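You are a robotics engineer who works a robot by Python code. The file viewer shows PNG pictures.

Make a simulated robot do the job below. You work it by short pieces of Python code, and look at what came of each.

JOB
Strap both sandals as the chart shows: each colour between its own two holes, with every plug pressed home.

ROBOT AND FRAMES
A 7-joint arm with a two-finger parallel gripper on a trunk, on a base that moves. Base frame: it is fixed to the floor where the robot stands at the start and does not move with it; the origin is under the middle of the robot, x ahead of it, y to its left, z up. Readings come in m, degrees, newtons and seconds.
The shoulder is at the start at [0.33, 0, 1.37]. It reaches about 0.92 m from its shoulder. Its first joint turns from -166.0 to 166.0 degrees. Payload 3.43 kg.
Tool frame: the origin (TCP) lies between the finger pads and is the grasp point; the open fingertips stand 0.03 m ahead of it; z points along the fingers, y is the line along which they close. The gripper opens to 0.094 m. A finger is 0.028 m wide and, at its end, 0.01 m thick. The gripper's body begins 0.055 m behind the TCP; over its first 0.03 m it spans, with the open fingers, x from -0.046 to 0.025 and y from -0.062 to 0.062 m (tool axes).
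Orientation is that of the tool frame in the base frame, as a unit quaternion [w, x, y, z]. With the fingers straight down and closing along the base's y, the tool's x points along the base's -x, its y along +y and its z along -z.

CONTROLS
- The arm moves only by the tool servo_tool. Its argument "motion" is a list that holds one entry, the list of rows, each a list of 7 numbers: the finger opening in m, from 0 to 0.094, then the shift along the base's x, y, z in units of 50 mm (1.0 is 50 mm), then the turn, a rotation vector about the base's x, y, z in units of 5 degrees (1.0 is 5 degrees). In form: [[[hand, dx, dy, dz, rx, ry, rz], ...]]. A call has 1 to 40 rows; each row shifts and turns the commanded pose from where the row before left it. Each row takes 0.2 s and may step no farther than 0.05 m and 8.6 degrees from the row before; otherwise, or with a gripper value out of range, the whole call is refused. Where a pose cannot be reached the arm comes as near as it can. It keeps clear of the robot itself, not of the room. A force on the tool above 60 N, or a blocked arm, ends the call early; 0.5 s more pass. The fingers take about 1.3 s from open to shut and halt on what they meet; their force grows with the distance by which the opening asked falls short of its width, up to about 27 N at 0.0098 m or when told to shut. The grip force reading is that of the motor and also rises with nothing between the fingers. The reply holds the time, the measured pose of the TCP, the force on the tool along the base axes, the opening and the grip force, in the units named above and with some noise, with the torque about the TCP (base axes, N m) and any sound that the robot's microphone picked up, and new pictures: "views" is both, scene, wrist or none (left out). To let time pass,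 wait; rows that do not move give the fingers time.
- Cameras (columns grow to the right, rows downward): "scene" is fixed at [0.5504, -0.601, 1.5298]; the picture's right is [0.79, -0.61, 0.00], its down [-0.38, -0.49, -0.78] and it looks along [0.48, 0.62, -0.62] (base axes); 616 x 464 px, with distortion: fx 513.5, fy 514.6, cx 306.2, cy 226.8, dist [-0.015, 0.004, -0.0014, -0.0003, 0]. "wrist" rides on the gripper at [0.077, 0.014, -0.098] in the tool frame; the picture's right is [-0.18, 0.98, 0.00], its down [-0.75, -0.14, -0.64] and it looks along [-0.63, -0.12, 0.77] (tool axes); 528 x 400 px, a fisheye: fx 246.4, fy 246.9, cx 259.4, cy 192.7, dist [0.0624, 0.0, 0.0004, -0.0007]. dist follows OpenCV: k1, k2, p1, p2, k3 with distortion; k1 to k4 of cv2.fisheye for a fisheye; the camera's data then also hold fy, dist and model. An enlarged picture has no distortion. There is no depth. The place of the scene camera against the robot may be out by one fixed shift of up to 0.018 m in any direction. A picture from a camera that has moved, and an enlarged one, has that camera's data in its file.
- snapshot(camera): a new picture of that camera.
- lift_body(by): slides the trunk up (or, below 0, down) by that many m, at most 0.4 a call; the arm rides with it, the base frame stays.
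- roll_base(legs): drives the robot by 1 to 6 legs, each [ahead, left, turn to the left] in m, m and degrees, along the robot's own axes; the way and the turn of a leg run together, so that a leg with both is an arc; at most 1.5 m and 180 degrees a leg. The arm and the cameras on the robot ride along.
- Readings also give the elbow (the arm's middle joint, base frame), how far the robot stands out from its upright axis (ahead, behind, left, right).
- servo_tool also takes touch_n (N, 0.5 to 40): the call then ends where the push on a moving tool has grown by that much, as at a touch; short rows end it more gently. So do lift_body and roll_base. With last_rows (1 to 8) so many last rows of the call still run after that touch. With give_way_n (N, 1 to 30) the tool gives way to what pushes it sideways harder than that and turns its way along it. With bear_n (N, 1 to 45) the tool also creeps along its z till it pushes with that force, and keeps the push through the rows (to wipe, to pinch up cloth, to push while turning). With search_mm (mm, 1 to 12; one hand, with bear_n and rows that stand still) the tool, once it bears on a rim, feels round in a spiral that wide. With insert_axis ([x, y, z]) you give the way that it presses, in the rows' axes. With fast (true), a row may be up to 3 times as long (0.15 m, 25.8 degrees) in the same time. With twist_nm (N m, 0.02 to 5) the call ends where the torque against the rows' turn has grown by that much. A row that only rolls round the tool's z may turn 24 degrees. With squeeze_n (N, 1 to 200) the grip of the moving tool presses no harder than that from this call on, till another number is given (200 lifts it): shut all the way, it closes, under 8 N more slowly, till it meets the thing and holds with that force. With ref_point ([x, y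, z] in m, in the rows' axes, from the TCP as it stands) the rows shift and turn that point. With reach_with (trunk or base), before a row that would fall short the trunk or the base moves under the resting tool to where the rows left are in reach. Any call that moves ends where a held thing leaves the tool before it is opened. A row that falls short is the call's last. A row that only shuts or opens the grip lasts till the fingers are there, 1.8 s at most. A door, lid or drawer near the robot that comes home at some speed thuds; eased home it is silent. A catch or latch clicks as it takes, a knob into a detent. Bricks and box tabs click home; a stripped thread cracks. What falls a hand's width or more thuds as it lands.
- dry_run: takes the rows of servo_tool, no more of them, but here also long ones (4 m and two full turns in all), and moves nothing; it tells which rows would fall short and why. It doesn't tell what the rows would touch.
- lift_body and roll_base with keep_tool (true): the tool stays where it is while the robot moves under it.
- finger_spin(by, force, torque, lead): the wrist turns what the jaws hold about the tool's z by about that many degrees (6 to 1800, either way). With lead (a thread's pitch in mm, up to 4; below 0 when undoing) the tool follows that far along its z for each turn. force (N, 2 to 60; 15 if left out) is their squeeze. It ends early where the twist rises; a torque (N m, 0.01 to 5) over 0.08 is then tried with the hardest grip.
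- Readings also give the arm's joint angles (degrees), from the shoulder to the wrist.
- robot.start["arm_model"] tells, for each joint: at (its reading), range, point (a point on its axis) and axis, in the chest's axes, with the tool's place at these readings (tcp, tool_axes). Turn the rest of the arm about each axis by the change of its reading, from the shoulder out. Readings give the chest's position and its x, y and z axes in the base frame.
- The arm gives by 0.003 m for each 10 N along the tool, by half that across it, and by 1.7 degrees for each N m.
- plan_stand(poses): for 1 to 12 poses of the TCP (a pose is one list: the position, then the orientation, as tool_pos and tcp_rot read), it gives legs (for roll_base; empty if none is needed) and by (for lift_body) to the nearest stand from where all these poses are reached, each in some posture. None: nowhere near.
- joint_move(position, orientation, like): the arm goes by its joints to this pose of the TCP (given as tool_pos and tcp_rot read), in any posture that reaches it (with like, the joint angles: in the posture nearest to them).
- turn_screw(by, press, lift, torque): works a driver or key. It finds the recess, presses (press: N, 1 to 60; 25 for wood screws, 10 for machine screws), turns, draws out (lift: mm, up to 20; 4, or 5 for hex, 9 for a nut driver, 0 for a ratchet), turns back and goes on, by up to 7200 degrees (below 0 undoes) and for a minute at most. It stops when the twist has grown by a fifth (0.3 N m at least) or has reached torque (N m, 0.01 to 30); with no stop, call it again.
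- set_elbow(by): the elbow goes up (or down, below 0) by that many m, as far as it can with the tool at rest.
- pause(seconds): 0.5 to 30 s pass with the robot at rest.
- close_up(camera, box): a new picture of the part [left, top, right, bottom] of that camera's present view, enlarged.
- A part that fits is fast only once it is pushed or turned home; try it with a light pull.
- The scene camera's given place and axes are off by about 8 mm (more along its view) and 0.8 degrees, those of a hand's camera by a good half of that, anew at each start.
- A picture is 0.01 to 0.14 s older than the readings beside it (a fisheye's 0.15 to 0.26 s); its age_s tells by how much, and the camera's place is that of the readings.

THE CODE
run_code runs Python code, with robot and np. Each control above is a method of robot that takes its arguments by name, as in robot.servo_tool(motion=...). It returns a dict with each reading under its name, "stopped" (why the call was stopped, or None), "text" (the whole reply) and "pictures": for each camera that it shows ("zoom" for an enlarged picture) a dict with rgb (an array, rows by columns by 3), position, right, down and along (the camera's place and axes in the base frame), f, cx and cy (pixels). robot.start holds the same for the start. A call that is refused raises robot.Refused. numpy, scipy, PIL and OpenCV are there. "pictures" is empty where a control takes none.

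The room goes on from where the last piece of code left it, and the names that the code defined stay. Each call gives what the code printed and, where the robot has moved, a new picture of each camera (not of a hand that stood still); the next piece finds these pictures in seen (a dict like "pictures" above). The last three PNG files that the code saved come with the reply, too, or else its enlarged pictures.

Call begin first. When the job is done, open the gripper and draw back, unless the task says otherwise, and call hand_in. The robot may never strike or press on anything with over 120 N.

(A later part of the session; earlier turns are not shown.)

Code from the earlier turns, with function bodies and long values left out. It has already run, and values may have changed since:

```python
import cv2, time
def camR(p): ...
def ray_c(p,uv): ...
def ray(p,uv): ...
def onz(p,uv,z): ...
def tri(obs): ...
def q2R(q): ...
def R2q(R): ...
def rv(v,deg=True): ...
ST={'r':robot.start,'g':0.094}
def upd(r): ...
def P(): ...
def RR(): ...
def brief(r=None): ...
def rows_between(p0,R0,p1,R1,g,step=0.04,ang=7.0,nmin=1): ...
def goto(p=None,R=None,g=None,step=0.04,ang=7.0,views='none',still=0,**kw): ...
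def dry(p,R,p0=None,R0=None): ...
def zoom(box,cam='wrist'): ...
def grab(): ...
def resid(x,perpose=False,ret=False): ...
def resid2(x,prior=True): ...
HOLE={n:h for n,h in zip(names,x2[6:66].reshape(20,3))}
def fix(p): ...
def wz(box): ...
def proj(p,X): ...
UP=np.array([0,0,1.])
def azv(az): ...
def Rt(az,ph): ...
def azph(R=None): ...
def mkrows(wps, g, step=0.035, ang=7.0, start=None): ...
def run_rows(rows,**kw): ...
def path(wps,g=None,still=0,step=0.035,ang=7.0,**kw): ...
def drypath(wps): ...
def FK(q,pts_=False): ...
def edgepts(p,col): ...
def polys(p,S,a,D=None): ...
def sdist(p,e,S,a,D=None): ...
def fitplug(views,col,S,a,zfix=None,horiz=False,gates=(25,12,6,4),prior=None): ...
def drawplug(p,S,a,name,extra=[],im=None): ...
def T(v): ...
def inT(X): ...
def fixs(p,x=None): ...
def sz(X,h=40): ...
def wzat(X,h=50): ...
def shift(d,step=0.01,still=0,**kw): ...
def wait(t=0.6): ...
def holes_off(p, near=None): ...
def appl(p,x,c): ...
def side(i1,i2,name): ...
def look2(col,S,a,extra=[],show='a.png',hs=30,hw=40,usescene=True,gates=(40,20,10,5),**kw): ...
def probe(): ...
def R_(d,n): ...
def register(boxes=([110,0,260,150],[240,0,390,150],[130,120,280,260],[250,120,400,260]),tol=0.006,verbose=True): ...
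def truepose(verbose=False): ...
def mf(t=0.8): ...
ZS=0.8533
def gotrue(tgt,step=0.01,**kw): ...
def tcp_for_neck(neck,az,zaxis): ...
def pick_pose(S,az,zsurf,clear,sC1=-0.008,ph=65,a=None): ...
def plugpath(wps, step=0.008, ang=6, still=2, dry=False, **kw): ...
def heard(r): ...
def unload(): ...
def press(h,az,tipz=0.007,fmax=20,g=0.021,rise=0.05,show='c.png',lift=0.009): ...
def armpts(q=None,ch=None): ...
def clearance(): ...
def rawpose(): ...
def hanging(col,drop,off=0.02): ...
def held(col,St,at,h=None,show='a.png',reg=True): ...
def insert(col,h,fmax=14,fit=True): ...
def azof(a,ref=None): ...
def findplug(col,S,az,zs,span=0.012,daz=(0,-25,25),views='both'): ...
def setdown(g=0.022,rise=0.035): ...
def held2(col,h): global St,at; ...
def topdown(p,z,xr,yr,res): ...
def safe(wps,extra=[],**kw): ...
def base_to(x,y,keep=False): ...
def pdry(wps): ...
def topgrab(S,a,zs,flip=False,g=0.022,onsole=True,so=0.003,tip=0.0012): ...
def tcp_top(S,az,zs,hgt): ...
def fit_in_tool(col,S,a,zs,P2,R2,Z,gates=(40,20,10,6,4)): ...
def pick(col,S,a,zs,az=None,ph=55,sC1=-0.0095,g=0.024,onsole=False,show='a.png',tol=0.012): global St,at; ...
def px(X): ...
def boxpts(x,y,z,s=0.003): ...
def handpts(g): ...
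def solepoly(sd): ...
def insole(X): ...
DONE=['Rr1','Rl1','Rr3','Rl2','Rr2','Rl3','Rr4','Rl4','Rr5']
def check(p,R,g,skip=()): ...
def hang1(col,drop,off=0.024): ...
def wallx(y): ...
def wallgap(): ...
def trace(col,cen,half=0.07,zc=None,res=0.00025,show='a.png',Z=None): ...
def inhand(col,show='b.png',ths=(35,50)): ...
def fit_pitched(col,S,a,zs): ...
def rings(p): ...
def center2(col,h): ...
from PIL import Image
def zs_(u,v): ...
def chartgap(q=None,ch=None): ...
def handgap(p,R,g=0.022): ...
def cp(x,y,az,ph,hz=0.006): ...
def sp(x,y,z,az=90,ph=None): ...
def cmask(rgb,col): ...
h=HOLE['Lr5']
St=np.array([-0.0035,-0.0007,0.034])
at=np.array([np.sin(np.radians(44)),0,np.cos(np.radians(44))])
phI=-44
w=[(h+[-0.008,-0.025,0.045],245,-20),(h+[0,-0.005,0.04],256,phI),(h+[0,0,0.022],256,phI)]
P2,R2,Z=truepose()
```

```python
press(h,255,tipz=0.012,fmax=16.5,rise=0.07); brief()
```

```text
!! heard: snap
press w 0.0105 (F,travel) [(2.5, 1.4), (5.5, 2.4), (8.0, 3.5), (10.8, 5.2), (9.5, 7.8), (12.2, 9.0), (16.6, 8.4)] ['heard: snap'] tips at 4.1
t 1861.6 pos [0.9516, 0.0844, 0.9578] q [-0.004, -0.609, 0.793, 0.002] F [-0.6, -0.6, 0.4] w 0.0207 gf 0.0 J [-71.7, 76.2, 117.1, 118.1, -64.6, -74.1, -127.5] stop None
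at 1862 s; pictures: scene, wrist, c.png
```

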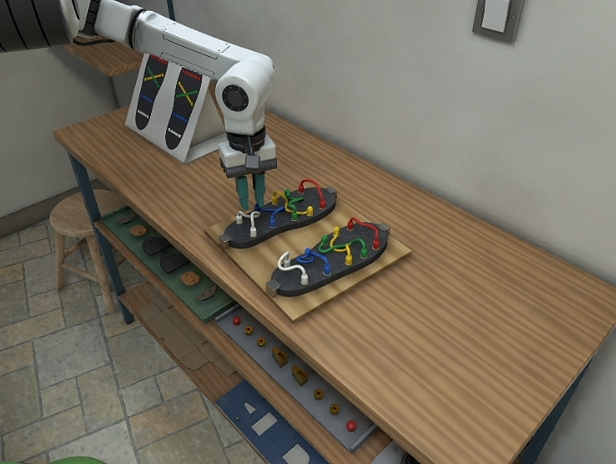

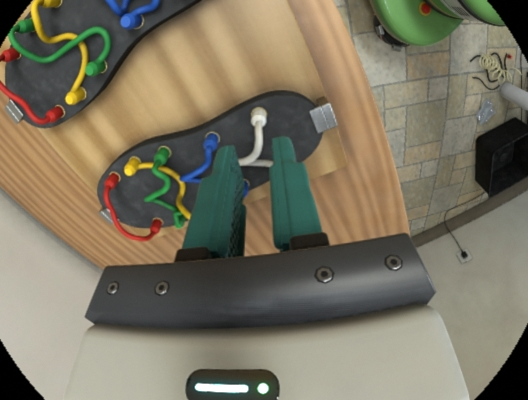

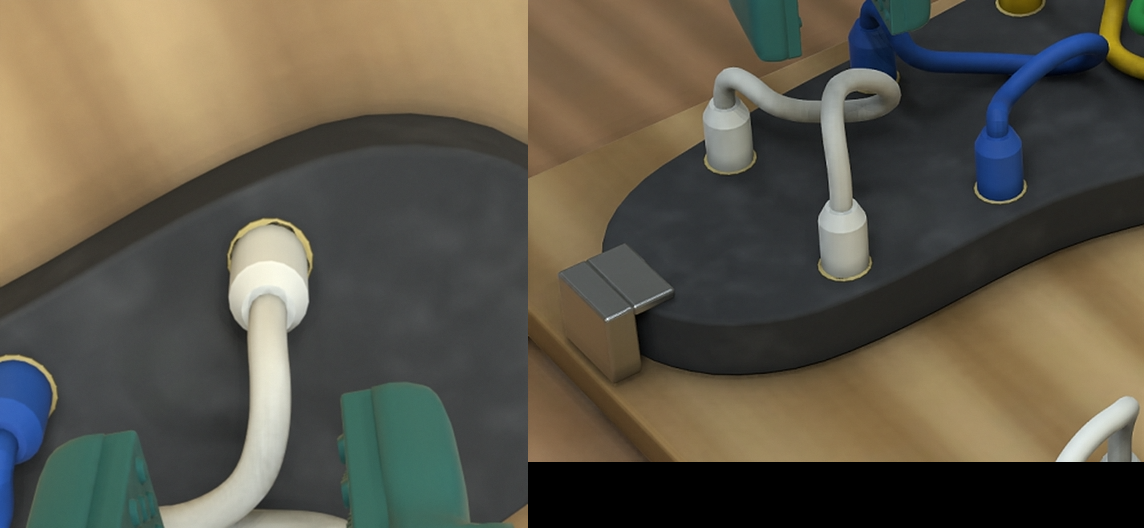

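```python
DONE.append('Lr5')
safe([(P()+[0,0,0.04],255,0),(np.array([1.06,0.02,1.06]),180,0)],g=0.08,still=2); wait(1.0); print(chartgap())
W=robot.snapshot(camera='wrist')['pictures']['wrist']
try: Wf=fix(W)
except Exception as e: Wf=W; print(e)
Zt=wzat(np.array([1.035,0.03,ZS]),125)
td=topdown(Zt,ZS+0.008,(0.88,1.20),(-0.14,0.19),0.0004); Image.fromarray(td).save('b.png')
safe([(np.array([0.93,0.02,1.12]),180,0)],still=1); base_to(0.15,0.0); wait(1.0)
tiles=[]
for n in sorted(HOLE,key=lambda k:(k[0],k[1],k[2])):
    Zs=sz(HOLE[n]+[0,0,0.008],9); im=drawplug(Zs,HOLE[n]+[0,0,0.0003],-UP,None)
    H_,W_=im.shape[:2]; im=cv2.resize(im[:,W_//2-H_//2:W_//2+H_//2],(240,240),interpolation=cv2.INTER_AREA); cv2.putText(im,n,(4,20),0,0.7,(255,255,255),2); tiles.append(im)
Image.fromarray(np.vstack([np.hstack(tiles[i*5:i*5+5]) for i in range(4)])).save('a.png')
side(sz(np.array([1.04,0.61,0.95]),78)['rgb'],sz(np.array([1.03,0.03,ZS]),80)['rgb'],'c.png'); print(len(set(DONE)))
```

```text
7 every row is in reach
[0.629 0.39  0.365 0.365 0.487 0.467]
2 every row is in reach
base [0.1565, 0.0014, 0.5] None
t 1869.0 pos [0.7597, 0.0033, 1.118] q [0.0, 0.002, 1.0, 0.003] F [-0.4, -0.4, 0.0] w 0.0798 gf 0.1 J [-63.5, 83.3, 95.8, 134.2, -81.0, -90.9, -70.1] stop None
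20
at 1870 s; pictures: scene, wrist, b.png, a.png, c.png
```

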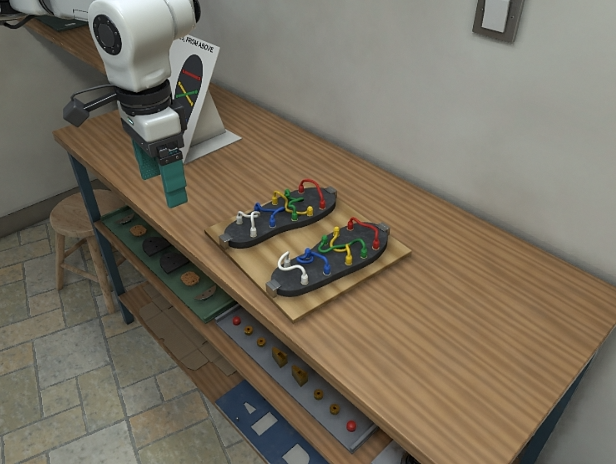

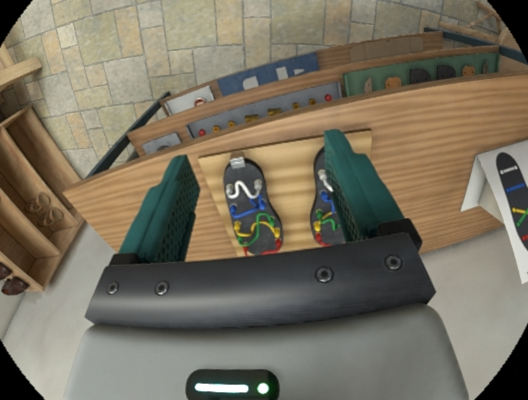

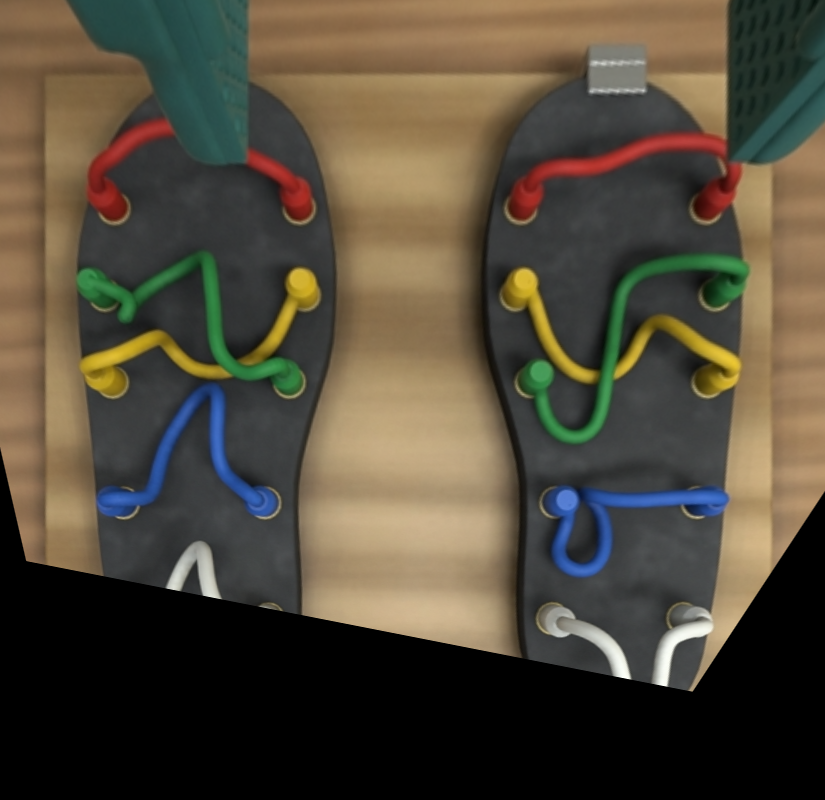

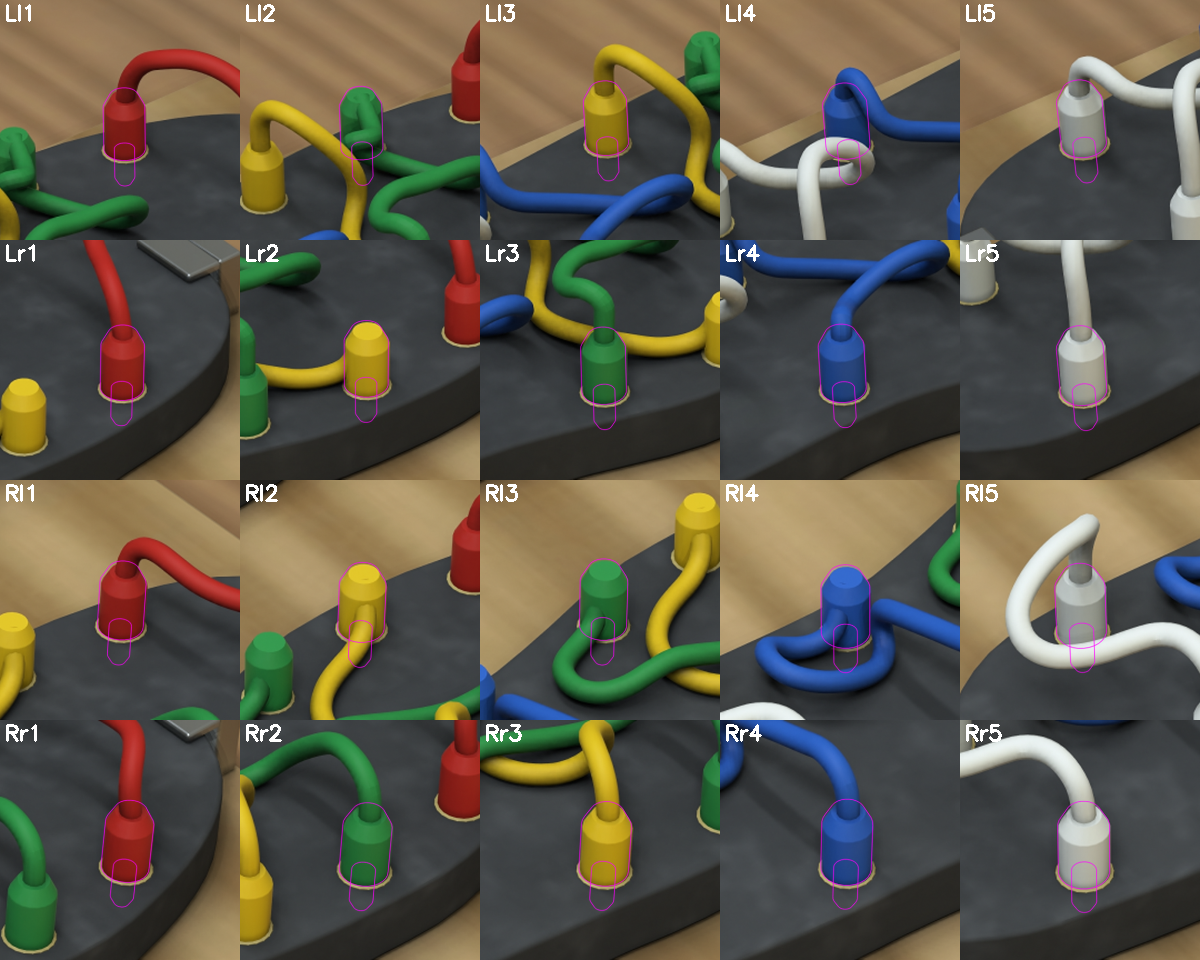

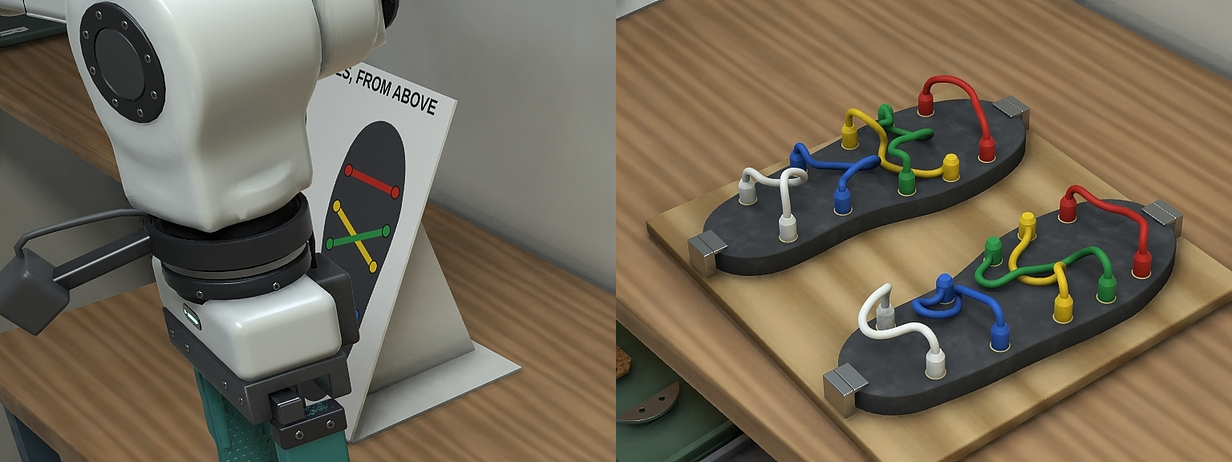

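Request:
hand_in()

```text
Handed in.
```

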